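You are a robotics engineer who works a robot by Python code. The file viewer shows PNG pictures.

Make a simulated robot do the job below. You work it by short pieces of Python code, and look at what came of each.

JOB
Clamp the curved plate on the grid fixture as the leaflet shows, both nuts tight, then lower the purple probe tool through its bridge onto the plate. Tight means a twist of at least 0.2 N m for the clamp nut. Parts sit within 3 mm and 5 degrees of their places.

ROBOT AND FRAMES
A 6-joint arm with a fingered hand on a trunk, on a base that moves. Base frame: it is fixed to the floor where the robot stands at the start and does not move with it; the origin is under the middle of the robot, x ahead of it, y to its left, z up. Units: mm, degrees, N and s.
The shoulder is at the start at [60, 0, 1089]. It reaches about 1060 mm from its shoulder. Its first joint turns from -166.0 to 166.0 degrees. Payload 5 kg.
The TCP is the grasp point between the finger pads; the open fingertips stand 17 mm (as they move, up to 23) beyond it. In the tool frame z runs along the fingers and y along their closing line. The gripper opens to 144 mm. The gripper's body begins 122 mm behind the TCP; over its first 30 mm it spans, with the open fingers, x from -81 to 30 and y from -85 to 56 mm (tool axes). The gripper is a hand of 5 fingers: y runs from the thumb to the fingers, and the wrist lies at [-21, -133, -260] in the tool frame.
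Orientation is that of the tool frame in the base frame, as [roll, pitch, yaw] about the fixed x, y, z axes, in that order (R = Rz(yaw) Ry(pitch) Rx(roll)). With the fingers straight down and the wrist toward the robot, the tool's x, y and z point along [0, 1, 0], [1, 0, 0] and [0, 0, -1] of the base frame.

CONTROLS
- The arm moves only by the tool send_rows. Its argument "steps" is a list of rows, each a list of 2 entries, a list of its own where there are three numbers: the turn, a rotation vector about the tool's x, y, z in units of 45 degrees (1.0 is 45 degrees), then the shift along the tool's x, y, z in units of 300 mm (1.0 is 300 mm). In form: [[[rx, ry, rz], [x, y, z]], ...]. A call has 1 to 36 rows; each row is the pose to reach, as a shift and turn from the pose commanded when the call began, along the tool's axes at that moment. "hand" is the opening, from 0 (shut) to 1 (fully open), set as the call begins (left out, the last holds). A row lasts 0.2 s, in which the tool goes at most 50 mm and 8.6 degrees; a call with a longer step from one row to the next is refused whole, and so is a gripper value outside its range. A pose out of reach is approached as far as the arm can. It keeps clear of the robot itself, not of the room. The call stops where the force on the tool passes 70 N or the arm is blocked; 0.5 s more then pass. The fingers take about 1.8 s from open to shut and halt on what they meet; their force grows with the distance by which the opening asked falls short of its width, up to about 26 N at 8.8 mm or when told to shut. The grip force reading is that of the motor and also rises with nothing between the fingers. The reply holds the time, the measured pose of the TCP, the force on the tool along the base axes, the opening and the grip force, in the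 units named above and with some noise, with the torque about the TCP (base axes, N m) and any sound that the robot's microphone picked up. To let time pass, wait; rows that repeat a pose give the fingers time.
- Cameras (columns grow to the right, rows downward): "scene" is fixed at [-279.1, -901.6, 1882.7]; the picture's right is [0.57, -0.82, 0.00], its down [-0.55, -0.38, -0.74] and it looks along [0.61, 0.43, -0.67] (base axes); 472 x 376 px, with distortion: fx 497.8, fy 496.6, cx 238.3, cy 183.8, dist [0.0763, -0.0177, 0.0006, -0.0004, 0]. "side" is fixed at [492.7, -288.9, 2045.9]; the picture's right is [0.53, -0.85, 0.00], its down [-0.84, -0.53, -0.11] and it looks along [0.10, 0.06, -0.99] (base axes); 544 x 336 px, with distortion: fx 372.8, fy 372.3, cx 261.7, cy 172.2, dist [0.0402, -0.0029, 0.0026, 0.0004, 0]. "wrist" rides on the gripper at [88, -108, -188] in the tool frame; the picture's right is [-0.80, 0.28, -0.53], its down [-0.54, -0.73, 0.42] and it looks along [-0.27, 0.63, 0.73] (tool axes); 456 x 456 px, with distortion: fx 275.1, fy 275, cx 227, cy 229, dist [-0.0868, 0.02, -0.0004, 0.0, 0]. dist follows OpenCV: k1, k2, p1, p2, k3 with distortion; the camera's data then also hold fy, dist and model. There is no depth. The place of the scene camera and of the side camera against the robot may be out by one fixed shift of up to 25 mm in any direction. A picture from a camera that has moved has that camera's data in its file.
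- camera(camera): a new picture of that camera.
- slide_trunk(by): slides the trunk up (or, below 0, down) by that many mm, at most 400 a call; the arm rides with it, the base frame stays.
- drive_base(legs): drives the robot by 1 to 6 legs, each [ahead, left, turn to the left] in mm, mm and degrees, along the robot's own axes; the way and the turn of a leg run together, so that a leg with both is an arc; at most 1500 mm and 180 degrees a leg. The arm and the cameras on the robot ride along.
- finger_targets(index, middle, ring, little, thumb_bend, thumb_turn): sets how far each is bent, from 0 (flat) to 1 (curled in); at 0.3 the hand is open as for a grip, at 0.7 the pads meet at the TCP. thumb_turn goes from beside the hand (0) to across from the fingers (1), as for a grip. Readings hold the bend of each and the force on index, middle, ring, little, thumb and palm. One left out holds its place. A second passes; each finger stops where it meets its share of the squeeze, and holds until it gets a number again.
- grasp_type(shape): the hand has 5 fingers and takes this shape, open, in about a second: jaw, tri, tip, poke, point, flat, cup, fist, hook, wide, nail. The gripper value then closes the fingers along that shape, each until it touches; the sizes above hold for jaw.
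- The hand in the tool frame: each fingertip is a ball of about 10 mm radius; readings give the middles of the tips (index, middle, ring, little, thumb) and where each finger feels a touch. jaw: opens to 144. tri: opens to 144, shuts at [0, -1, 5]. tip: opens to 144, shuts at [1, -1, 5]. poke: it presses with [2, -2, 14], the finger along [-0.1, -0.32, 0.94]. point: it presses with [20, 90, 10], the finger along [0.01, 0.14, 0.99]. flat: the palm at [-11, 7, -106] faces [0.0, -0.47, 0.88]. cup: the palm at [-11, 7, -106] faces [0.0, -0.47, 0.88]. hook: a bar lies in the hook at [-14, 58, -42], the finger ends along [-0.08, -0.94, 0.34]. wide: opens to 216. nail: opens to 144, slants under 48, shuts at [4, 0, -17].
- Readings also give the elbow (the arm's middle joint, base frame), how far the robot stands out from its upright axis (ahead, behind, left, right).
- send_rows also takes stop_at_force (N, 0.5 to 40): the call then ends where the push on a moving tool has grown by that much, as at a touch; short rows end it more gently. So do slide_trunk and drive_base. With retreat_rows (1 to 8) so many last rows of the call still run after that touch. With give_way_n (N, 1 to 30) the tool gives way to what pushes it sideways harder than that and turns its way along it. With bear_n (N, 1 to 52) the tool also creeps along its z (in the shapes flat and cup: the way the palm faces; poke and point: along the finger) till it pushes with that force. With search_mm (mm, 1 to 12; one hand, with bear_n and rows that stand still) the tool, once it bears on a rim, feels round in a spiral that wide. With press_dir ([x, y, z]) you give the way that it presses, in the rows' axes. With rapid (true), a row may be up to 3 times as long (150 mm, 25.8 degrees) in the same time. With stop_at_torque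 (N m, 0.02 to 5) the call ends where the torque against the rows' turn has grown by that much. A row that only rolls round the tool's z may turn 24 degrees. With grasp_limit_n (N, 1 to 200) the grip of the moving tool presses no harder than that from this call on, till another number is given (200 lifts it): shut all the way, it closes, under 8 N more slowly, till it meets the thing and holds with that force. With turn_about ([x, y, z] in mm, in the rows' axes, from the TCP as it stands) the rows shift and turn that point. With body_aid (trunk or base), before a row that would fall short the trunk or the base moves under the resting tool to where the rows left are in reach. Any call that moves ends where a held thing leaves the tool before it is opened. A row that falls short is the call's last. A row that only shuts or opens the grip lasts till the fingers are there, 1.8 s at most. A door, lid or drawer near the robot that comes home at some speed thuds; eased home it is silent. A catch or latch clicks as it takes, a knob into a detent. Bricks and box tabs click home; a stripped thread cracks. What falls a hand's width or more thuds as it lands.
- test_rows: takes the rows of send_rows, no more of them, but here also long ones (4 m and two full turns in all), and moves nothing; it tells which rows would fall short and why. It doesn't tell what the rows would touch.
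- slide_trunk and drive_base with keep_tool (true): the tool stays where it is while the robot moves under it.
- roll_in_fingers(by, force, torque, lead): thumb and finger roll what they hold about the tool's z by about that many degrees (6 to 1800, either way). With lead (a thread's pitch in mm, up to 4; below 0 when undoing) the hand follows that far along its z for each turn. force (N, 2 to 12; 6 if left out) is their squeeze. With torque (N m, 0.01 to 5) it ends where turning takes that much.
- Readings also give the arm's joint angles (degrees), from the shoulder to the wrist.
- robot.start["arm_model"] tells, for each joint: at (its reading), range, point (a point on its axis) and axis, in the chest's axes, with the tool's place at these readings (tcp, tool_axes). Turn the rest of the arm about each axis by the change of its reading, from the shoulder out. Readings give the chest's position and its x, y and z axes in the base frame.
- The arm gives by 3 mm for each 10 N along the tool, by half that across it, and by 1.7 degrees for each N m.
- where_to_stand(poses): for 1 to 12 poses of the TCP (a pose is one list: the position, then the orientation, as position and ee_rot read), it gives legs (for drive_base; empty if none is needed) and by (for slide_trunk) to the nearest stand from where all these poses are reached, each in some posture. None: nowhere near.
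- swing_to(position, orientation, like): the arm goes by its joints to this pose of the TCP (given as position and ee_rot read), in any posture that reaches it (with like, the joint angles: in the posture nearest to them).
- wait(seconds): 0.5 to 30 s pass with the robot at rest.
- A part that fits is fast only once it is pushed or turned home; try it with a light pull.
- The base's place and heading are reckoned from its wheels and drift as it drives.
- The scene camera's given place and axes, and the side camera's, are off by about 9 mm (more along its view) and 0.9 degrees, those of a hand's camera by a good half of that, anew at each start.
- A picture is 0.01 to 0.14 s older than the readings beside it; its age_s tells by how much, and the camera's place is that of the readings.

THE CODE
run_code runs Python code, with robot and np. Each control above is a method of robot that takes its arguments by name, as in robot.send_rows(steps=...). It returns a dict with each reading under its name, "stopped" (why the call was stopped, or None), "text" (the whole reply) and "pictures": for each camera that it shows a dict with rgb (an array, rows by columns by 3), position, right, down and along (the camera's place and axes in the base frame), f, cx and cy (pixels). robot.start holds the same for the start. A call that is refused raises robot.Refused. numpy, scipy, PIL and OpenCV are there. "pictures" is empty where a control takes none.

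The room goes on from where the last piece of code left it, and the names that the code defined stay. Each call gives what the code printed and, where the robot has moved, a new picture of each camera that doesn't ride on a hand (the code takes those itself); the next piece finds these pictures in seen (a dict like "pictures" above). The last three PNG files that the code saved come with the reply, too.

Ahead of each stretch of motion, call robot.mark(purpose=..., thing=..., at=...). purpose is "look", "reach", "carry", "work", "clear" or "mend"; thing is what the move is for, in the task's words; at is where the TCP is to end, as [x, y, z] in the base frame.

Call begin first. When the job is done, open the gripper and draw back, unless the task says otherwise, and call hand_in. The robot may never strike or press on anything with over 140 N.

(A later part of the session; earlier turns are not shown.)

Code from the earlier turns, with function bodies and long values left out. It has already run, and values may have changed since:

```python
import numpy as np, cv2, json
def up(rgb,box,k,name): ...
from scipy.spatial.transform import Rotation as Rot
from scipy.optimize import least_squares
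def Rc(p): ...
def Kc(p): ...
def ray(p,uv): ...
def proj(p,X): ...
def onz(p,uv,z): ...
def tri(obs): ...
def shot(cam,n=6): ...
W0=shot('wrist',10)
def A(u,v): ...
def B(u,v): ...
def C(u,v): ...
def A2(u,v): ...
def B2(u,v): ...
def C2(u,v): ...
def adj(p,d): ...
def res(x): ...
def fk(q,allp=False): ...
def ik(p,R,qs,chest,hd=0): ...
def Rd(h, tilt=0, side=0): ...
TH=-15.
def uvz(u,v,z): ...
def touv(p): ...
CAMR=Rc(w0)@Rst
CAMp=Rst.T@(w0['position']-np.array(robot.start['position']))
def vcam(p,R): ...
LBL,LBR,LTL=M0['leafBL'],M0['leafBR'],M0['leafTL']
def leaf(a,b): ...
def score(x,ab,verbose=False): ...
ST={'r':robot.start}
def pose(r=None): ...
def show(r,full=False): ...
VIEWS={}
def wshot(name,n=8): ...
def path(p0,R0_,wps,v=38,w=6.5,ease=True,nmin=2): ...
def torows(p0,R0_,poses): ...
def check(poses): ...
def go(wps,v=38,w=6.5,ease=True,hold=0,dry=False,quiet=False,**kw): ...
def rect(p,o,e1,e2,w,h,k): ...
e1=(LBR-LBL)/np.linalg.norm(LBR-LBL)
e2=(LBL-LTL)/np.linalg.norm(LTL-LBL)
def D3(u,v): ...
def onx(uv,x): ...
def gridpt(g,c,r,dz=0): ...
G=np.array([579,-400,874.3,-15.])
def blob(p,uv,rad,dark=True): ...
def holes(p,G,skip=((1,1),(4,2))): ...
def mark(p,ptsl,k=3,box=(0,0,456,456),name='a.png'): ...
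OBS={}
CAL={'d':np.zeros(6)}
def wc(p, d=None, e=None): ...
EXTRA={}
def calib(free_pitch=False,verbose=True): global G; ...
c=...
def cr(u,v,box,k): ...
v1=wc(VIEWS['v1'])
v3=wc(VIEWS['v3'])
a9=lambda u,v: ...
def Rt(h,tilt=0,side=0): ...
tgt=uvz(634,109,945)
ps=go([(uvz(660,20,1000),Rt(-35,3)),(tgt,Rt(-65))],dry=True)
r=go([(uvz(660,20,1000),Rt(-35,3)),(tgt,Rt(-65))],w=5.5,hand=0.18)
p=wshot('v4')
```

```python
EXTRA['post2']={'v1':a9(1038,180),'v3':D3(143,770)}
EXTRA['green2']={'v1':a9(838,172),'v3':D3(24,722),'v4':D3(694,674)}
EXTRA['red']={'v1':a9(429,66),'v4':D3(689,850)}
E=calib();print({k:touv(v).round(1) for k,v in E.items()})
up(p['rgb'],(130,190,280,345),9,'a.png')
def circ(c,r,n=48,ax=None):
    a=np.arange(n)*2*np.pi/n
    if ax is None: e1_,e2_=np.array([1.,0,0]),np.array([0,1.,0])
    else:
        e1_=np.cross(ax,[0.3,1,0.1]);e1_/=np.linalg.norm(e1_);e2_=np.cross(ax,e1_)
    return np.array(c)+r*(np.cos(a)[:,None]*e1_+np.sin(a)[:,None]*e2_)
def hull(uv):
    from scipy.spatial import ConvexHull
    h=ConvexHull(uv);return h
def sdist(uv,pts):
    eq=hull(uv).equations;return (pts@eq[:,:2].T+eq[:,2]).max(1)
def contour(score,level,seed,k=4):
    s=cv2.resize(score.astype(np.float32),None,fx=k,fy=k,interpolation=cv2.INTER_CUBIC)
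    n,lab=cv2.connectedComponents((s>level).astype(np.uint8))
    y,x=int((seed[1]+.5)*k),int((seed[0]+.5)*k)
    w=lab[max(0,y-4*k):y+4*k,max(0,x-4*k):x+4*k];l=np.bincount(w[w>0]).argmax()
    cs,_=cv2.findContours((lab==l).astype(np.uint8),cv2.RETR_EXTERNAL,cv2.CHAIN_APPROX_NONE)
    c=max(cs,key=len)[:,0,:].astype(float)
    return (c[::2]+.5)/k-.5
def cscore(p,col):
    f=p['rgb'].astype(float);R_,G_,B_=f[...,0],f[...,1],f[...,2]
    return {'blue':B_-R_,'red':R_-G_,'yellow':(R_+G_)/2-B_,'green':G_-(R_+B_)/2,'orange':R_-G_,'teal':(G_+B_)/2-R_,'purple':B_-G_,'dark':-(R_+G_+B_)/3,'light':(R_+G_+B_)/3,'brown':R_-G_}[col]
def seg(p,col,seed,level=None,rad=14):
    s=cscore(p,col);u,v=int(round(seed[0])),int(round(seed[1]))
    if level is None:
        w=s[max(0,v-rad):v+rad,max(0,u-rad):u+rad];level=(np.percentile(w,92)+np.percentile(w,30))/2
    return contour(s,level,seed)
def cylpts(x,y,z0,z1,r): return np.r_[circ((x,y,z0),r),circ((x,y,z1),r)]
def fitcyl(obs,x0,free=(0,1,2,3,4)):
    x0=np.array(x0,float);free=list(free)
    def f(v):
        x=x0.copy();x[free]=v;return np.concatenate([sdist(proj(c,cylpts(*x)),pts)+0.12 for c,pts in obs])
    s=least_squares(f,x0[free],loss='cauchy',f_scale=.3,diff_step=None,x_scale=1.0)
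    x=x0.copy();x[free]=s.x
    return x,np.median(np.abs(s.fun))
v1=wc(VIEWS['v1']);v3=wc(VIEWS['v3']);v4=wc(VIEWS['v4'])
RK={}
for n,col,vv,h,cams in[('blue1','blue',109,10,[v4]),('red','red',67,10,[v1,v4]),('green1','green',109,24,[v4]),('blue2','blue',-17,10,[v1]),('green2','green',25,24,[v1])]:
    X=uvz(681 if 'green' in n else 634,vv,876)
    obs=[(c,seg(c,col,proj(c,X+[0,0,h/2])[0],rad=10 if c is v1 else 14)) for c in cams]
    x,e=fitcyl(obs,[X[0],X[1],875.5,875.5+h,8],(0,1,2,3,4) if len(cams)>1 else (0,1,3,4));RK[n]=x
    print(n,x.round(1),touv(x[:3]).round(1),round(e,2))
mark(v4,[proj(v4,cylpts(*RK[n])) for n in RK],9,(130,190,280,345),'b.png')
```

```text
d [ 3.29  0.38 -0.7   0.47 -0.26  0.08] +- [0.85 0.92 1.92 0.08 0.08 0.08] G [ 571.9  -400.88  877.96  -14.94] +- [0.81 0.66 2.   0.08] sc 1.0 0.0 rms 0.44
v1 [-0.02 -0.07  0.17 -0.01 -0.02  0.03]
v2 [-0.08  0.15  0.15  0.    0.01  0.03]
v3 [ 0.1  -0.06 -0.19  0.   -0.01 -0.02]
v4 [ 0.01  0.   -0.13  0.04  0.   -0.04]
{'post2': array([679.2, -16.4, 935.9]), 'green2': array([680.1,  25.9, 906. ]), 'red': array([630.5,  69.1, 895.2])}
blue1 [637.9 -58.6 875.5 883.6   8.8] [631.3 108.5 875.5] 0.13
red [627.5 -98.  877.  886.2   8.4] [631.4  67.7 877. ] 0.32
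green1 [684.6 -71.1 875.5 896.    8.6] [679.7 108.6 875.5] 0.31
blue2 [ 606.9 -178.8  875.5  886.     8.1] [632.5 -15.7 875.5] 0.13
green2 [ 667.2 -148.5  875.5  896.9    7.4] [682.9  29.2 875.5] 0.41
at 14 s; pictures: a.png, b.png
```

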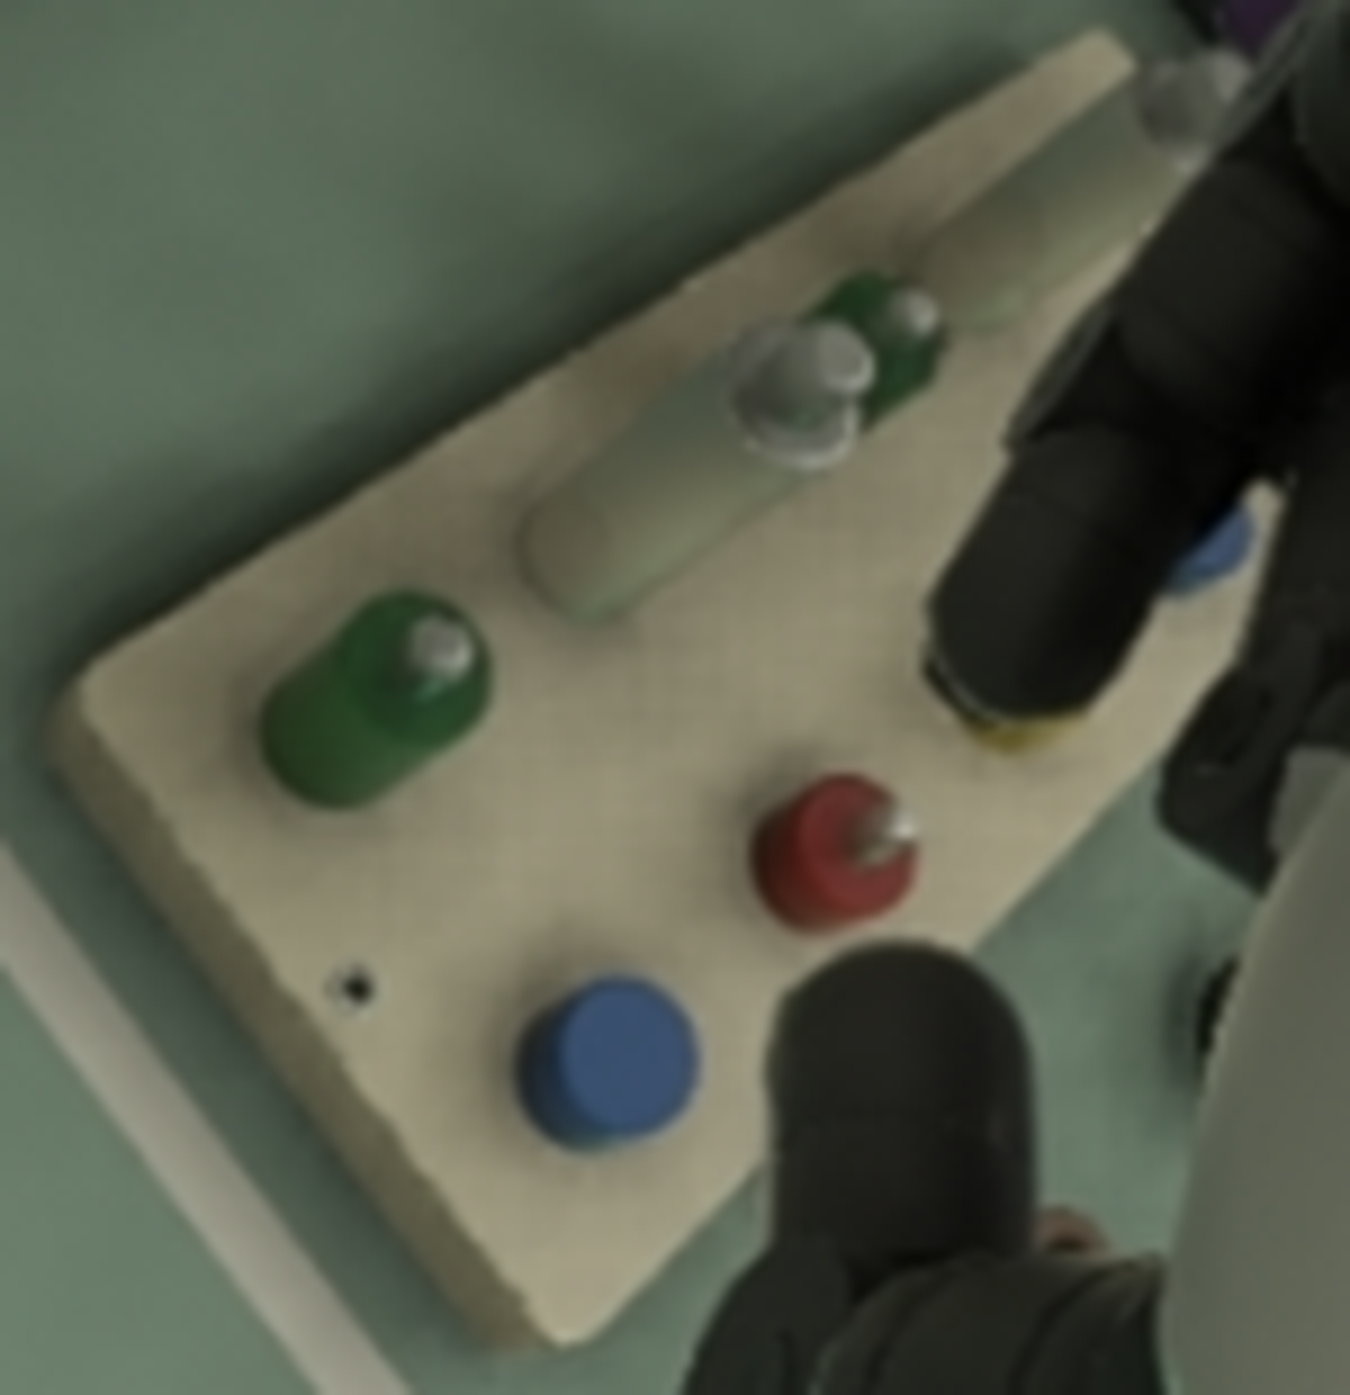

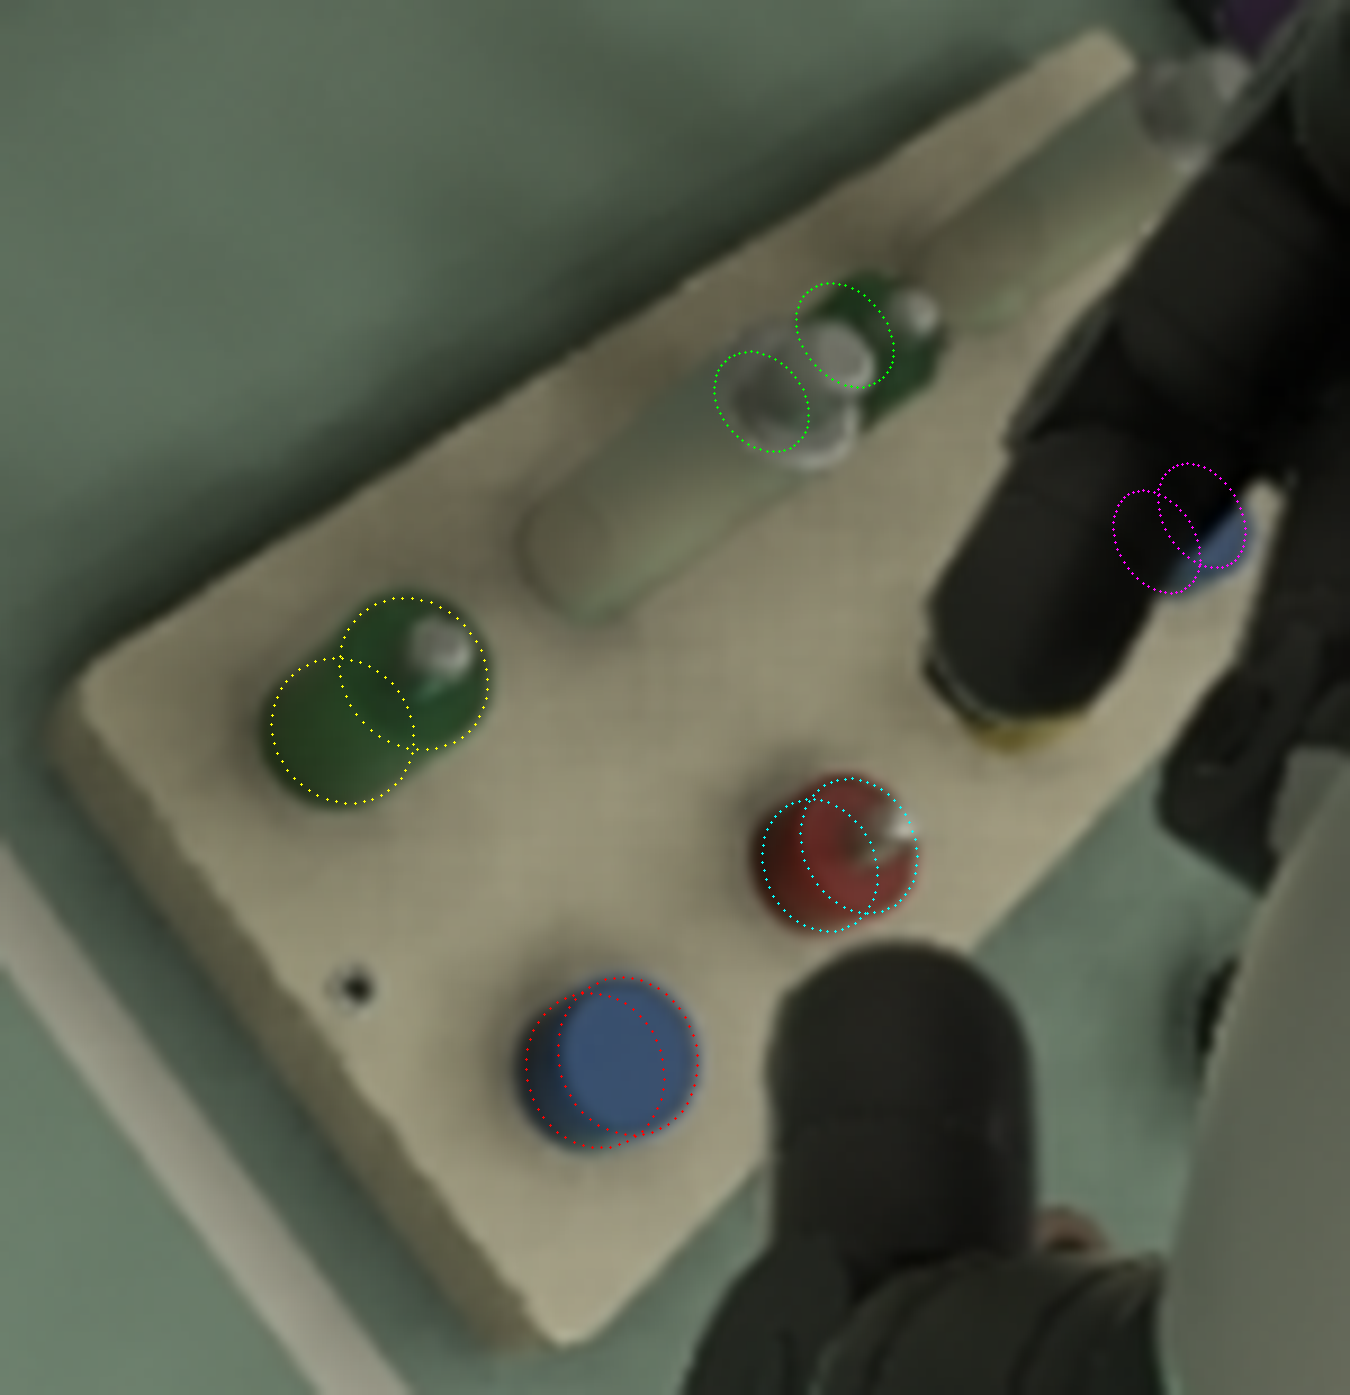

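```python
b9=lambda u,v:cr(u,v,(130,190),9)
X=onz(v4,b9(628,1056),886.5);print(X,touv(X))
t,R=v4['tcp']
for i,uv in((0,b9(1028,625)),(4,b9(900,1072))):
    f=np.array(ST['r']['fingertips'][i]);print(f,(proj(v4,t+R@f)[0]-uv).round(1), R.T@(onz(v4,uv,(t+R@f)[2])-t))
# TCP pose from the hand camera's data (steadier than the plain reading)
offs=[];rots=[]
for n,v in VIEWS.items():
    t,R=v['tcp'];offs.append(R.T@(v['position']-t));rots.append(Rc(v)@R)
print(np.round(offs,2));print([np.degrees(Rot.from_matrix(rots[0].T@m).as_rotvec()).round(2) for m in rots])
def tcpfor(X,R,off):  # TCP position that puts tool point off at X
    return np.array(X)-R@np.array(off,float)
Rg=Rt(-65);B1=np.array([X[0],X[1],875.5])
r=go([(tcpfor(B1+[0,0,30],Rg,(2.6,0,-7)),Rg),(tcpfor(B1+[0,0,8],Rg,(2.6,0,-7)),Rg)],v=20,hand=0.2)
print(r['fingertips'])
p=wshot('v5');up(p['rgb'],(170,210,290,340),10,'a.png')
```

```text
[638.79451527 -57.03364415 886.5       ] [631.78951331 110.24191661 886.5       ]
[  3.1  23.7 -16.3] [1.7 0.4] [  4.79962153  23.0934982  -16.30593282]
[  2.4 -23.5 -17.4] [1.8 1.8] [  4.26378551 -22.99395056 -17.40650587]
[[  86.99 -107.25 -186.95]
 [  87.25 -108.14 -187.21]
 [  88.67 -107.09 -187.86]
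 [  88.42 -106.   -187.81]]
[array([0., 0., 0.]), array([-0.12,  0.11, -0.13]), array([-0.04,  0.18,  0.04]), array([ 0.04, -0.  ,  0.  ])]
rows 5 ikerr 0.0 maxdq 3 minJ6 94.0 maxJ4 111.0 qend [-31.   8.   0. 111. -63.  94.  96.]
t 15.2 pos [637.2, -59.4, 876.8] rot [-180.0, -0.3, 9.7] F [0.2, -1.1, 0.3] T [0.0, 0.01, -0.02] w 28.0 gf 0.1 stop None
    finger forces: [0.0, 0.0, 0.1, 0.0, 0.0, 0.1]
    joints allow a turn about the tool's z of: [130.0, -80.0]
[[3.5, 25.2, -16.3], [-12.2, -5.2, -67.5], [-35.0, -10.2, -78.4], [-52.1, -11.1, -88.2], [3.5, -25.8, -18.2]]
at 15 s; pictures: scene, side, a.png
```

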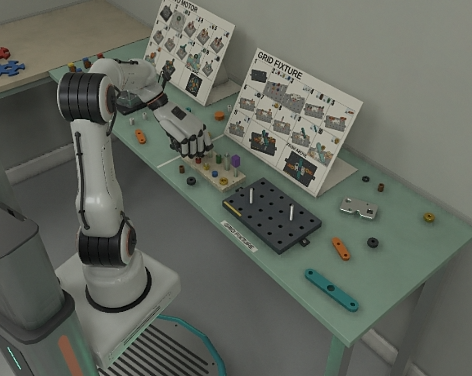

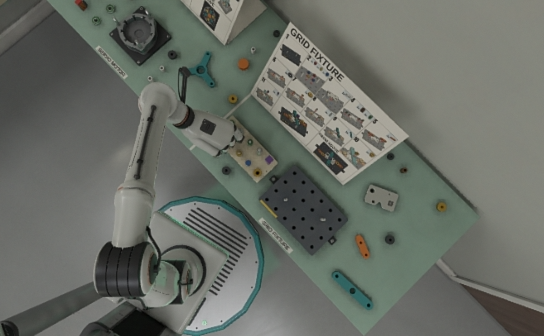

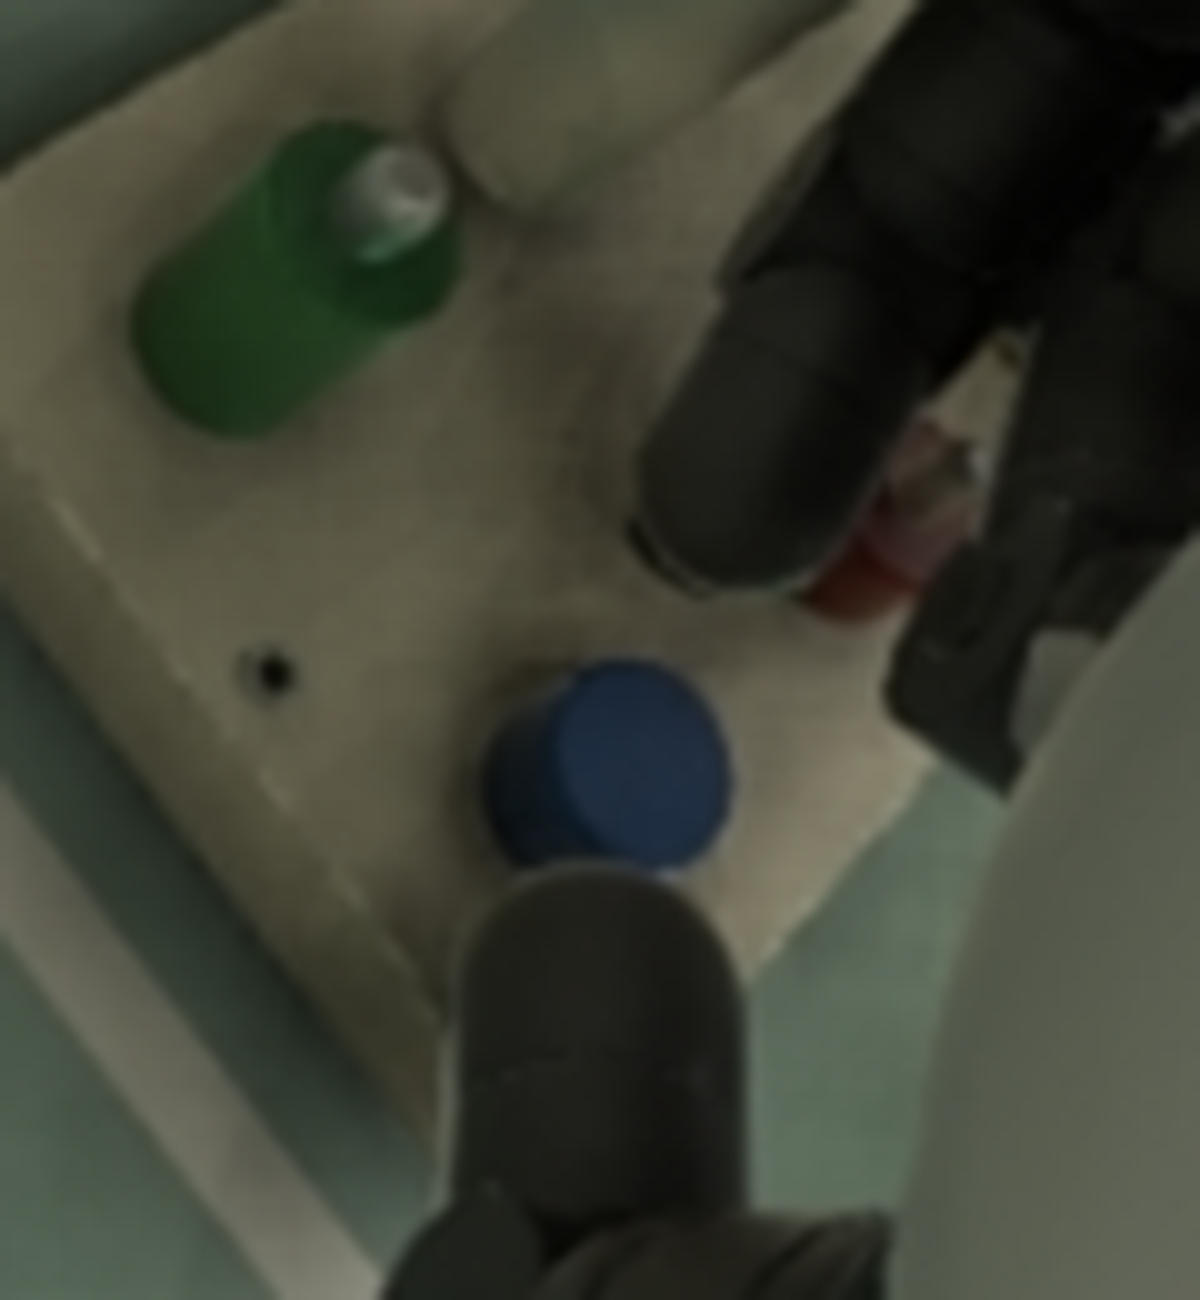

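```python
from scipy.ndimage import map_coordinates, gaussian_filter
SAMP=[(v['tcp'],v) for v in VIEWS.values()]
def refit_mount():
    global CAMp,CAMR
    CAMp=np.mean([R.T@(v['position']-t) for (t,R),v in SAMP],0)
    M=np.mean([Rc(v)@R for (t,R),v in SAMP],0);u_,s_,vt=np.linalg.svd(M);CAMR=u_@vt
    print('mount',CAMp.round(2),len(SAMP))
refit_mount()
def rawpose(r=None):
    r=r or ST['r']; return np.array(r['position'],float),Rot.from_euler('xyz',r['ee_rot'],degrees=True).as_matrix()
def campose(c):
    M=Rc(c).T@CAMR;u_,s_,vt=np.linalg.svd(M);R=u_@vt
    return c['position']-R@CAMp,R
def pose(r=None):
    if ST.get('pr') is not ST['r']:
        c=robot.camera(camera='wrist')['pictures']['wrist'];c={k:v for k,v in c.items() if k!='rgb'}
        SAMP.append((rawpose(),c));ST['c']=c;ST['pr']=ST['r']
    return campose(ST['c'])
for v in VIEWS.values(): v['tcp']=campose(v)
def silh(uv,step=1.0):
    h=hull(uv);V=uv[h.vertices];out=[];nn=[]
    for a,b in zip(V,np.roll(V,-1,0)):
        L=np.linalg.norm(b-a);n=np.array([b[1]-a[1],a[0]-b[0]])/max(L,1e-9)
        k=max(1,int(round(L/step)))
        for i in range(k): out.append(a+(b-a)*(i+.5)/k);nn.append(n)
    return np.array(out),np.array(nn)
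def edges(c,pts,nn,rng=2.5,chan=None,minG=3):
    f=np.sqrt(c['rgb'].astype(float)+2)*16 if chan is None else chan[...,None]
    s=np.arange(-rng-.5,rng+.51,.25)
    Q=pts[:,None,:]+s[None,:,None]*nn[:,None,:]
    pr=np.stack([map_coordinates(f[...,k],[Q[...,1],Q[...,0]],order=3,mode='nearest') for k in range(f.shape[2])],-1)
    g=pr[:,4:]-pr[:,:-4];g=np.linalg.norm(g,axis=2) if chan is None else -g[...,0];sm=s[2:-2]
    i=g.argmax(1);ok=(i>0)&(i<len(sm)-1)&(g.max(1)>minG)&(pts.min(1)>3)&(pts[:,0]<f.shape[1]-4)&(pts[:,1]<f.shape[0]-4)
    j=np.clip(i,1,len(sm)-2);a,b,c_=[g[np.arange(len(j)),j+k] for k in(-1,0,1)]
    off=sm[j]+.25*.5*(a-c_)/np.where(np.abs(a-2*b+c_)<1e-9,-1e-9,a-2*b+c_)
    return (pts+off[:,None]*nn)[ok]
def fitsil(cams,models,x0,free,rngs=(3,2,1.5),keep=None,chan=None,prior=None,verbose=True):
    # models: list of functions x -> 3D points whose hull outlines an edge in the picture
    x=np.array(x0,float);free=list(free);x00=x.copy()
    if callable(models): models=[models]
    for rng in rngs:
        data=[]
        for c in cams:
            for mi,m in enumerate(models):
                pts,nn=silh(proj(c,m(x)))
                if keep is not None:
                    k=keep(c,pts,nn,mi,x);pts,nn=pts[k],nn[k]
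                if len(pts): data.append((c,m,edges(c,pts,nn,rng,None if chan is None else chan(c))))
        def f(v):
            y=x.copy();y[free]=v+x[free]
            r=[sdist(proj(c,m(y)),e) for c,m,e in data if len(e)]
            if prior: r.append(np.array([(y[i]-x00[i])/sg*.3 for i,sg in prior.items()]))
            return np.concatenate(r)
        def jac(v):
            return np.array([(f(v+.02*e)-f(v-.02*e))/.04 for e in np.eye(len(v))]).T
        s=least_squares(f,np.zeros(len(free)),jac=jac,loss='cauchy',f_scale=.3,max_nfev=30);x[free]+=s.x
    if verbose: print('  fit n',len(s.fun),'med',np.median(np.abs(s.fun)).round(2))
    ST['edges']=[e for c,m,e in data]
    return x
def sph(c,r=10,cam=None):
    d=np.array(c)-cam['position'];L=np.linalg.norm(d);d/=L
    return circ(np.array(c)-d*r*r/L,r*np.sqrt(1-(r/L)**2),64,d)
def tips(c,f0,ri=9.0,rt=10.3,free=(0,1,3)):
    t,R=c['tcp'];out=[]
    for i,r0,dirn in((0,ri,np.array([-.5,.87])),(4,rt,np.array([0,-1.]))):
        x=fitsil([c],lambda x:sph(t+R@x[:3],x[3],c),np.r_[f0[i],r0],free,keep=lambda c,p,n,mi,x:n@dirn>-.05,verbose=False);out.append(x)
    return np.array(out)
v5=wc(VIEWS['v5'])
x=fitsil([wc(VIEWS['v4']),v5],lambda x:cylpts(*x),[B1[0],B1[1],875.5,886.5,9],(0,1,2,3,4));print(x.round(2),touv(x[:3]).round(1))
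t,R=v5['tcp'];print('pad in tool',(R.T@(x[:3]-t)).round(1),'tcp',t.round(1),Rot.from_matrix(R).as_euler('xyz',degrees=True).round(2))
tp=tips(v5,ST['r']['fingertips']);print(tp.round(1))
mark(v5,[proj(v5,cylpts(*x))]+[proj(v5,sph(t+R@a[:3],a[3],v5)) for a in tp],10,(170,210,290,340),'a.png')
RK['blue1']=x
```

```text
mount [  88.05 -107.48 -187.58] 5
  fit n 118 med 0.12
[636.23 -61.1  866.78 878.68   8.9 ] [630.4 105.7 866.8]
pad in tool [-1.9  3.3 10.4] tcp [637.5 -57.5 877.2] [-1.7984e+02 -1.7000e-01  9.8200e+00]
[[  3.5  24.1 -16.3  10. ]
 [  3.7 -26.6 -18.2  10.2]]
at 15 s; pictures: a.png
```

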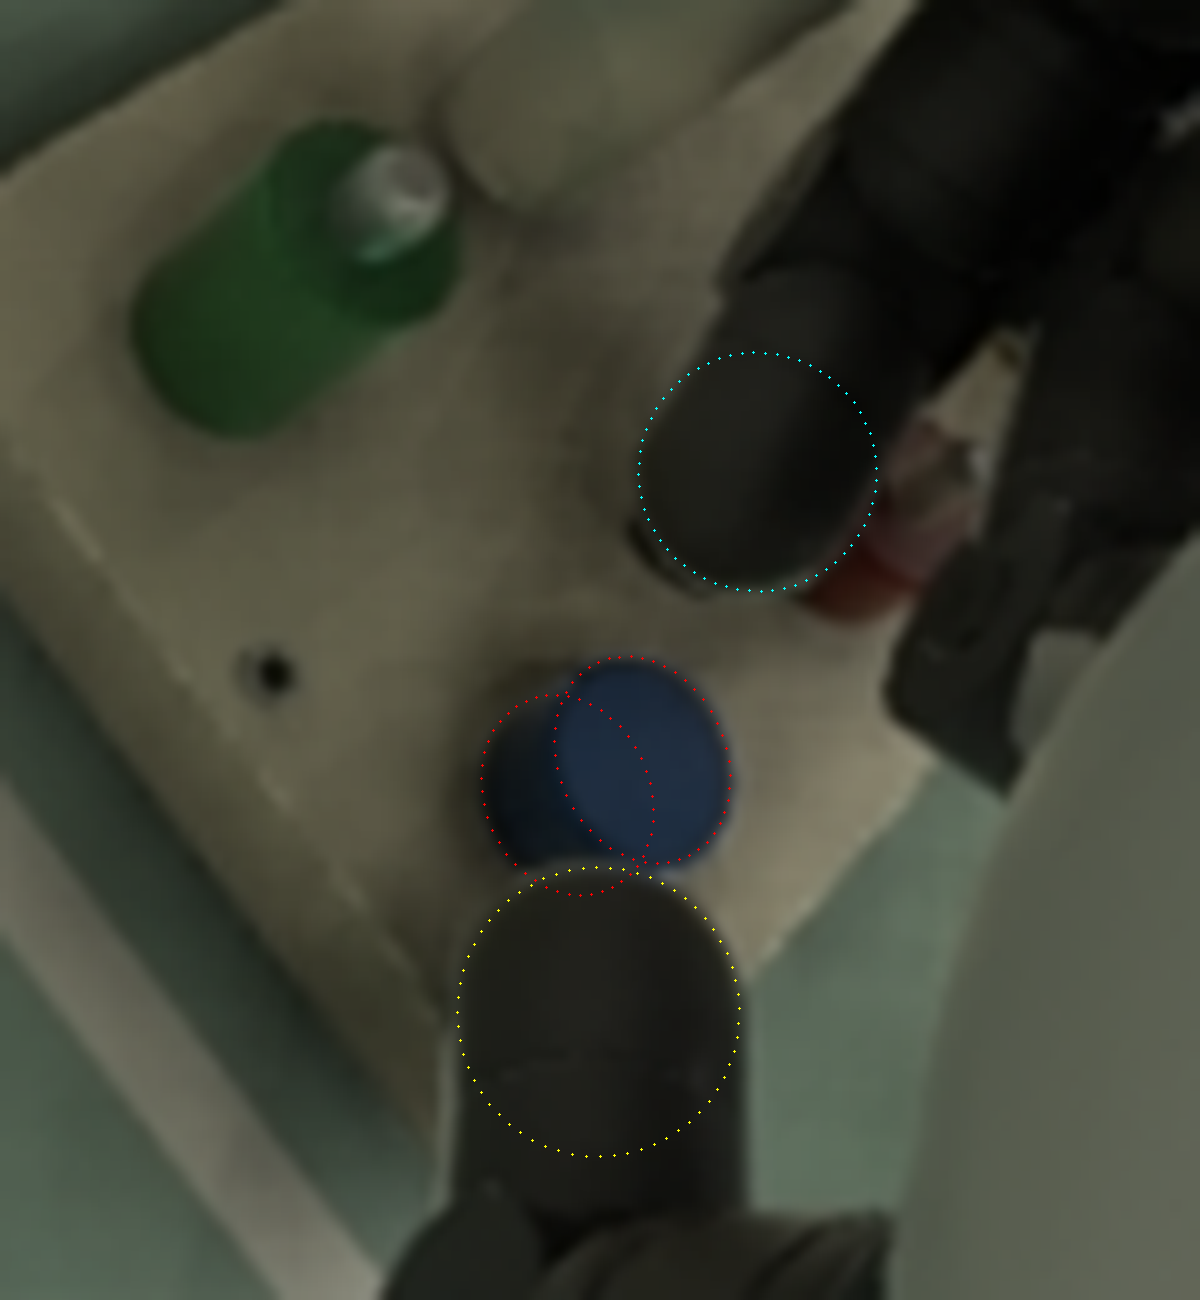

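```python
OBS['v5']=holes(wc(VIEWS['v5']),G);print({k:(v-proj(wc(VIEWS['v5']),gridpt(G,*k))[0]).round(1).tolist() for k,v in OBS['v5'].items()})
mark(VIEWS['v5'],[list(OBS['v5'].values())],name='a.png')
print(np.array(robot.start['position'])-campose(robot.start['pictures']['wrist'])[0])
for (t,R),c in SAMP:
    tc_,Rc_=campose(c);print((t-tc_).round(2),np.degrees(Rot.from_matrix(R@Rc_.T).as_rotvec()).round(2))
for n,v in VIEWS.items():
    r=v['r'];t,R=fk(np.array(r['joint angles']));C_=np.array(r['chest axes']).T
    print(n,'fk-raw',(C_@t+r['chest position']-r['position']).round(1),'fk-cam',(C_@t+r['chest position']-v['tcp'][0]).round(1),r['chest position'],r['robot x, y, heading'],r['chest axes'][2])
```

```text
{(1, 3): [-0.9, 0.1], (2, 3): [-1.0, -0.1], (4, 3): [2.2, -1.6]}
[-0.78511297 -0.61771237  0.75338642]
[-0.45  0.74  0.65] [-0.1   0.07  0.01]
[0.85 1.1  0.67] [-0.04 -0.04  0.14]
[-0.45 -0.43 -0.53] [ 0.08  0.02 -0.01]
[-1.03  1.67 -0.27] [0.09 0.13 0.01]
[-0.33 -1.87 -0.38] [-0.13 -0.16 -0.12]
v1 fk-raw [ 1.3 -1.4 -0.3] fk-cam [ 0.8 -0.7  0.3] [133.8, -172.5, 957.6] [135.9, -174.4, 0.0] [-0.0003, -0.0002, 1.0]
v2 fk-raw [-0.7 -1.   2.2] fk-cam [0.2 0.1 2.9] [134.2, -172.1, 959.3] [135.9, -174.4, 0.0] [0.0003, -0.0004, 1.0]
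v3 fk-raw [1.1 0.9 2.1] fk-cam [0.7 0.5 1.5] [134.1, -171.6, 959.3] [135.9, -174.4, 0.0] [0.0002, 0.0001, 1.0]
v4 fk-raw [ 0.8 -1.8  0.4] fk-cam [-0.2 -0.2  0.1] [134.2, -171.3, 958.4] [135.9, -174.4, 0.0] [0.0006, 0.0008, 1.0]
v5 fk-raw [ 0.3 -0.2  0.2] fk-cam [-0.1 -2.1 -0.2] [134.3, -171.2, 958.4] [135.9, -174.4, 0.0] [0.0007, 0.0009, 1.0]
at 15 s; pictures: a.png
```

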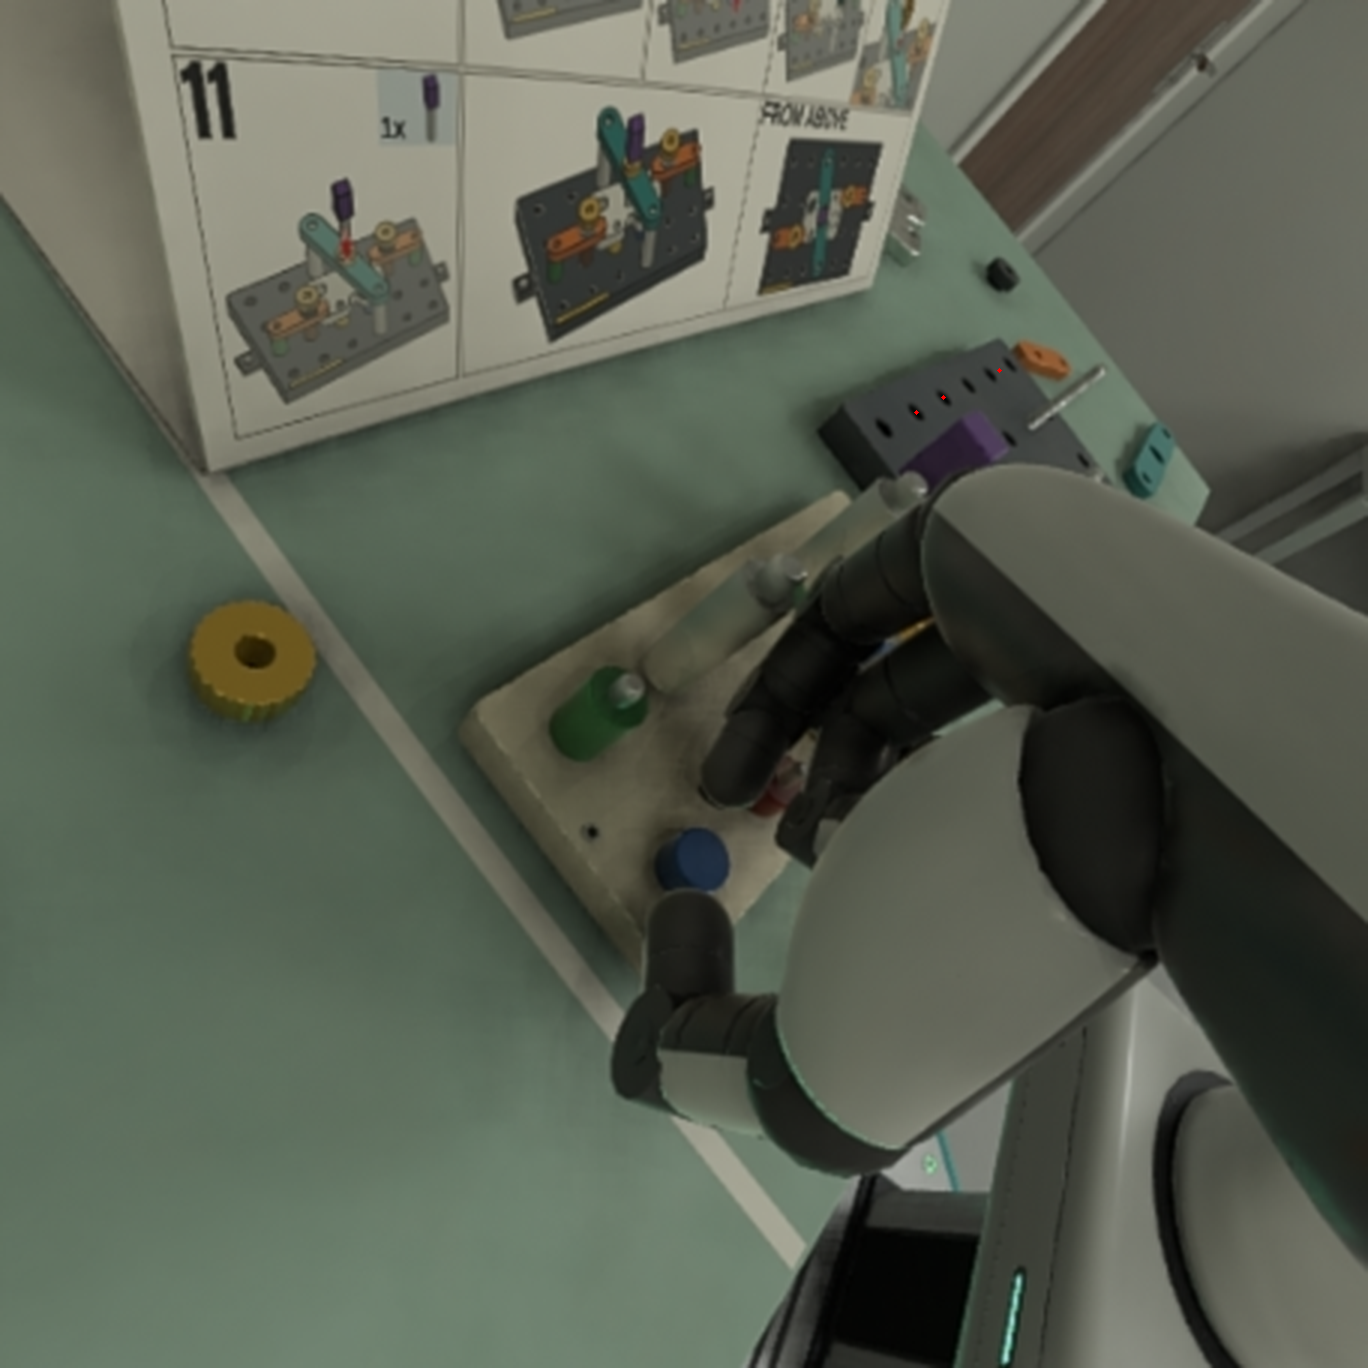

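```python
from scipy.sparse import lil_matrix
HM=np.zeros((456,456),np.uint8)
cv2.fillPoly(HM,[np.array([(225,215),(262,180),(300,158),(325,145),(365,150),(456,190),(456,456),(380,456),(375,345),(290,400),(255,400),(165,425),(165,370),(205,320),(208,290),(228,275)],np.int32)],1)
# leaflet plane: origin, e1 (right), e2 (down)
LF={'o':LTL+np.array([-6.,0,3]),'e1':e1.copy(),'e2':e2-e1*(e1@e2)};LF['e2']/=np.linalg.norm(LF['e2'])
def lfpt(ab,L=None):
    L=L or LF;ab=np.atleast_2d(ab);return L['o']+ab[:,:1]*L['e1']+ab[:,1:]*L['e2']
def lfab(c,uv):
    n=np.cross(LF['e1'],LF['e2']);d=ray(c,uv);X=c['position']+d*((LF['o']-c['position'])@n)/(d@n)
    return np.array([(X-LF['o'])@LF['e1'],(X-LF['o'])@LF['e2']])
def patch(c,ab,half,k=1.5):
    g=np.arange(-half*k,half*k+.1)/k;a,b=np.meshgrid(g+ab[0],g+ab[1]);X=lfpt(np.c_[a.ravel(),b.ravel()])
    if ((X-c['position'])@c['along']).min()<30: return None
    cc=(X-c['position'])@Rc(c).T
    if (np.hypot(cc[:,0],cc[:,1])/cc[:,2]).max()>1.35: return None
    uv=proj(c,X)
    if uv.min()<1 or uv.max()>454 or HM[uv[:,1].astype(int),uv[:,0].astype(int)].any(): return None
    if 'gray' not in c: c['gray']=c['rgb'].astype(np.float32).mean(2)
    uv=uv.reshape(a.shape+(2,)).astype(np.float32)
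    return cv2.GaussianBlur(cv2.remap(c['gray'],uv[...,0],uv[...,1],cv2.INTER_CUBIC),(0,0),1.2)
def match(T,c,ab,half,srch,k=1.5):
    P_=patch(c,ab,half+srch,k)
    if P_ is None: return None
    m=cv2.matchTemplate(P_,T,cv2.TM_CCOEFF_NORMED);j,i=np.unravel_index(m.argmax(),m.shape)
    if m[j,i]<.88 or min(i,j)==0 or max(i,j)==m.shape[0]-1: return None
    w=m[j-1:j+2,i-1:i+2].astype(float)
    g=np.array([w[1,2]-w[1,0],w[2,1]-w[0,1]])/2;H=np.array([[w[1,2]+w[1,0]-2*w[1,1],(w[2,2]+w[0,0]-w[0,2]-w[2,0])/4],[0,w[2,1]+w[0,1]-2*w[1,1]]]);H[1,0]=H[0,1]
    if np.linalg.eigvalsh(-H).min()<.004: return None
    s=-np.linalg.solve(H,g)
    if np.abs(s).max()>1: return None
    return proj(c,lfpt(ab+(np.array([i,j])+s-srch*k)/k))[0]
HALF=12
LM=[]
def seedLM():
    LM.clear()
    cs={n:wc(VIEWS[n]) for n in('v2','v3')}
    for a in np.arange(24,410,22.):
        for b in np.arange(20,295,22.):
            best=None
            for n,c in cs.items():
                T=patch(c,(a,b),HALF)
                if T is None: continue
                ev=cv2.cornerMinEigenVal(T,25,3)[18,18]
                if best is None or ev>best[0]: best=(ev,n,proj(c,lfpt((a,b)))[0])
            if best and best[0]>4: LM.append({'ref':best[1],'uv':best[2],'ab':np.array([a,b])})
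    print('landmarks',len(LM))
def lmobs(name,srch=8):
    c=wc(VIEWS[name]);o={}
    for i,l in enumerate(LM):
        if l['ref']==name: o[i]=l['uv'];continue
        if 'T' not in l:
            cr_=wc(VIEWS[l['ref']]);l['T']=patch(cr_,lfab(cr_,l['uv']),HALF)
        if l['T'] is None: continue
        u=match(l['T'],c,l['ab'],HALF,srch)
        if u is not None: o[i]=u
    return o
def blob(p,uv,X):
    # dark hole: sample the plate plane around the predicted hole, centroid there
    g=np.arange(-9,9.1,.5);a,b=np.meshgrid(g,g);rr=np.hypot(a,b);gr=p['rgb'].astype(np.float32).mean(2);X=np.array(X,float);X00=X.copy()
    for it in range(5):
        q=proj(p,X+np.c_[a.ravel(),b.ravel(),np.zeros(a.size)])
        if q.min()<0 or q.max()>455: return None
        q=q.reshape(a.shape+(2,)).astype(np.float32);w=cv2.remap(gr,q[...,0],q[...,1],cv2.INTER_CUBIC)
        ring=w[(rr>7.5)&(rr<=9)];bg=np.median(ring);mn=w[rr<7].min()
        if bg-mn<12: return None
        m=np.clip(((bg-w)/(bg-mn)-.2)/.3,0,1)*(rr<=8)
        X[:2]+=[(m*a).sum()/m.sum(),(m*b).sum()/m.sum()]
    ar=m.sum()*.25
    if ring.std()>0.13*bg or not 45<ar<125 or np.linalg.norm(X-X00)>7: return None
    return proj(p,X)[0]
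USED={(1,1),(4,2)}
def holes(p,G):
    o={}
    for c in range(6):
        for r in range(4):
            if (c,r) in USED: continue
            X=gridpt(G,c,r);cc=Rc(p)@(X-p['position'])
            if cc[2]<50 or np.hypot(cc[0],cc[1])/cc[2]>1.3: continue
            b=blob(p,None,X)
            if b is not None: o[(c,r)]=b
    return o
seedLM()
LOBS={}
for n in VIEWS:
    LOBS[n]=lmobs(n);OBS[n]=holes(wc(VIEWS[n]),G);print(n,len(LOBS[n]),len(OBS[n]))
def fused(v):
    # fuse the plain reading and the camera's own pose data
    t1,R1=rawpose(v['r']);t2,R2=campose(v)
    R=Rot.from_matrix([R1,R2]).mean().as_matrix()
    t2=v['position']-R@CAMp
    return (t1+t2)/2,R
def wc(p,d=None,e=None):
    d=CAL['d'] if d is None else d
    if e is None: e=p.get('e',np.zeros(6))
    t,R=p['tcp0'];R2=Rot.from_rotvec(np.radians(e[3:])).as_matrix()@R;t2=t+e[:3]
    q=dict(p);q['position']=t2+R2@(CAMp+d[:3]);q['right'],q['down'],q['along']=CAMR@Rot.from_rotvec(np.radians(d[3:])).as_matrix().T@R2.T;q['tcp']=(t2,R2)
    return q
for v in VIEWS.values(): v['tcp0']=fused(v);v['e']=np.zeros(6)
TIPOBS=[]
def addtips(name,sg=.9):
    c=wc(VIEWS[name]);f=np.array(VIEWS[name]['r']['fingertips']);tp=tips(c,f);t,R=c['tcp']
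    for a,i in zip(tp,(0,4)): TIPOBS.append((f[i],proj(c,t+R@a[:3])[0],sg))
    return tp
for n in('v3','v4','v5'): print(addtips(n).round(1).tolist(),np.array(VIEWS[n]['r']['fingertips'])[[0,4]].tolist())
def bundle(vs=None,verbose=True):
    global G
    vs=vs or [n for n in VIEWS if len(LOBS.get(n,{}))+len(OBS.get(n,{}))>=4]
    cnt=np.zeros(len(LM),int)
    for n in vs:
        for i in LOBS.get(n,{}): cnt[i]+=1
    li=[i for i in range(len(LM)) if cnt[i]>=2];lx={i:k for k,i in enumerate(li)};en=list(EXTRA)
    E0=np.array([tri([(wc(VIEWS[n]),uv) for n,uv in EXTRA[k].items()])[0] for k in en])
    nL=np.cross(LF['e1'],LF['e2']);oV=13;oL=oV+6*len(vs);oE=oL+2*len(li)
    x0=np.r_[CAL['d'],G,np.zeros(3),np.ravel([VIEWS[n]['e'] for n in vs]),np.ravel([LM[i]['ab'] for i in li]),E0.ravel()]
    def plane(x):
        R=Rot.from_rotvec(np.radians(x[11]*LF['e1']+x[12]*LF['e2'])).as_matrix();return {'o':LF['o']+x[10]*nL,'e1':R@LF['e1'],'e2':R@LF['e2']}
    def f(x,sp=None):
        d=x[:6];g=x[6:10];L=plane(x);XL=lfpt(x[oL:oE].reshape(-1,2),L);E=x[oE:].reshape(-1,3);r=[]
        def add(v,cols):
            r.append(np.ravel(v))
            if sp is not None: sp.append((np.size(v),cols))
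        add(np.r_[d[:3]/4,d[3:]/.5],lambda k:[k])
        for j,n in enumerate(vs):
            e=x[oV+6*j:oV+6*j+6];c=wc(VIEWS[n],d,e);cv=list(range(6))+list(range(oV+6*j,oV+6*j+6))
            add(np.r_[e[:3]/.5,e[3:]/.08],lambda k,cv=cv:cv[6:])
            o=OBS.get(n,{})
            if o: add((proj(c,[gridpt(g,*k) for k in o])-np.array(list(o.values())))/.15,lambda k,cv=cv:cv+[6,7,8,9])
            ii=[i for i in LOBS.get(n,{}) if i in lx]
            if ii: add((proj(c,XL[[lx[i] for i in ii]])-np.array([LOBS[n][i] for i in ii]))/.15,lambda k,cv=cv,ii=ii:cv+[10,11,12,oL+2*lx[ii[k//2]],oL+2*lx[ii[k//2]]+1])
            for m,k_ in enumerate(en):
                if n in EXTRA[k_]: add((proj(c,E[m])[0]-EXTRA[k_][n])/.5,lambda k,cv=cv,m=m:cv+[oE+3*m,oE+3*m+1,oE+3*m+2])
        c=wc({**W0,'tcp0':(np.zeros(3),np.eye(3))},d,np.zeros(6))
        for X,uv,sg in TIPOBS: add((proj(c,X)[0]-uv)/sg,lambda k:list(range(6)))
        return np.concatenate(r)
    sp=[];m=len(f(x0,sp));S=lil_matrix((m,len(x0)),dtype=int);row=0
    for n_,cols in sp:
        for k in range(n_): S[row,cols(k)]=1;row+=1
    from scipy.optimize._numdiff import approx_derivative,group_columns
    grp=group_columns(S);x=x0.copy()
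    for it in range(8):
        r=f(x);J=approx_derivative(f,x,method='2-point',abs_step=1e-4,sparsity=(S,grp)).toarray();w=1/(1+(r/2)**2)
        H=J.T@(J*w[:,None]);dx=-np.linalg.solve(H+1e-6*np.eye(len(x)),J.T@(w*r));x+=dx
    sd=np.sqrt(np.diag(np.linalg.inv(H+1e-6*np.eye(len(x)))))
    CAL['d']=x[:6];G=x[6:10];LF.update(plane(x))
    for j,n in enumerate(vs):
        VIEWS[n]['e']=x[oV+6*j:oV+6*j+6]
        if verbose: print(n,VIEWS[n]['e'].round(2))
    for i,l in enumerate(LM):
        l.pop('T',None);l['ab']=x[oL+2*lx[i]:oL+2*lx[i]+2] if i in lx else lfab(wc(VIEWS[l['ref']]),l['uv'])
    print('d',x[:6].round(2),'+-',sd[:6].round(2),'G',G.round(2),'+-',sd[6:10].round(2),'med',np.median(np.abs(f(x))).round(2))
    return {k:touv(v).round(1) for k,v in zip(en,x[oE:].reshape(-1,3))}
c10=lambda u,v:cr(u,v,(170,210),10)
EXTRA['dotL']={'v4':b9(352,988),'v5':c10(270,678)}
print(bundle())
for n in VIEWS:
    LOBS[n]=lmobs(n,4);OBS[n]=holes(wc(VIEWS[n]),G);print(n,len(LOBS[n]),len(OBS[n]))
print(bundle())
v1,v3,v4,v5=[wc(VIEWS[n]) for n in('v1','v3','v4','v5')]
x=fitsil([v4,v5],lambda x:cylpts(*x),[B1[0],B1[1],875.5,886.5,9],(0,1,2,3,4));print(x.round(2),touv(x[:3]).round(1))
```

```text
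landmarks 154
v1 56 21
v2 108 10
v3 102 11
v4 51 6
v5 43 8
[[4.8, 22.9, -15.2, 9.6], [4.1, -25.8, -18.0, 9.9]] [[3.8, 24.4, -15.2], [2.2, -24.6, -18.0]]
[[4.1, 22.2, -16.3, 9.4], [3.7, -25.4, -17.4, 10.8]] [[3.1, 23.7, -16.3], [2.4, -23.5, -17.4]]
[[3.5, 24.1, -16.3, 10.0], [3.7, -26.6, -18.2, 10.2]] [[3.5, 25.2, -16.3], [3.5, -25.8, -18.2]]
v1 [ 0.13 -0.2   0.08 -0.03  0.02  0.04]
v2 [-0.51  0.03  0.21 -0.01 -0.    0.02]
v3 [ 0.19  0.19  0.28  0.09 -0.01  0.05]
v4 [ 0.51 -0.09 -0.24  0.03  0.01 -0.03]
v5 [-0.34  0.08 -0.35 -0.03  0.05 -0.1 ]
d [ 3.31  0.34 -2.25  0.38 -0.29  0.03] +- [0.55 0.38 0.72 0.05 0.05 0.09] G [ 572.07 -400.63  879.91  -14.85] +- [0.43 0.46 0.72 0.09] med 4.61
{'post2': array([679.1, -16.1, 937.5]), 'green2': array([680. ,  26.4, 907.6]), 'red': array([630.3,  69.3, 896.7]), 'dotL': array([655.5, 126.5, 876.4])}
v1 59 21
v2 108 10
v3 104 11
v4 75 6
v5 45 8
v1 [ 0.13 -0.2   0.06 -0.03  0.02  0.04]
v2 [-0.53  0.03  0.21 -0.01 -0.    0.02]
v3 [ 0.2   0.19  0.26  0.09 -0.01  0.04]
v4 [ 0.49 -0.07 -0.19  0.03  0.01 -0.03]
v5 [-0.34  0.05 -0.38 -0.04  0.04 -0.1 ]
d [ 3.3   0.37 -2.23  0.38 -0.29  0.03] +- [0.55 0.38 0.72 0.05 0.05 0.09] G [ 572.07 -400.64  879.88  -14.85] +- [0.43 0.46 0.71 0.09] med 0.19
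{'post2': array([679.1, -16.1, 937.5]), 'green2': array([680. ,  26.3, 907.5]), 'red': array([630.3,  69.3, 896.6]), 'dotL': array([655.5, 126.5, 876.4])}
  fit n 115 med 0.09
[638.33 -57.4  875.73 887.06   8.68] [631.4 109.8 875.7]
at 15 s; pictures: none, as the robot has not moved
```

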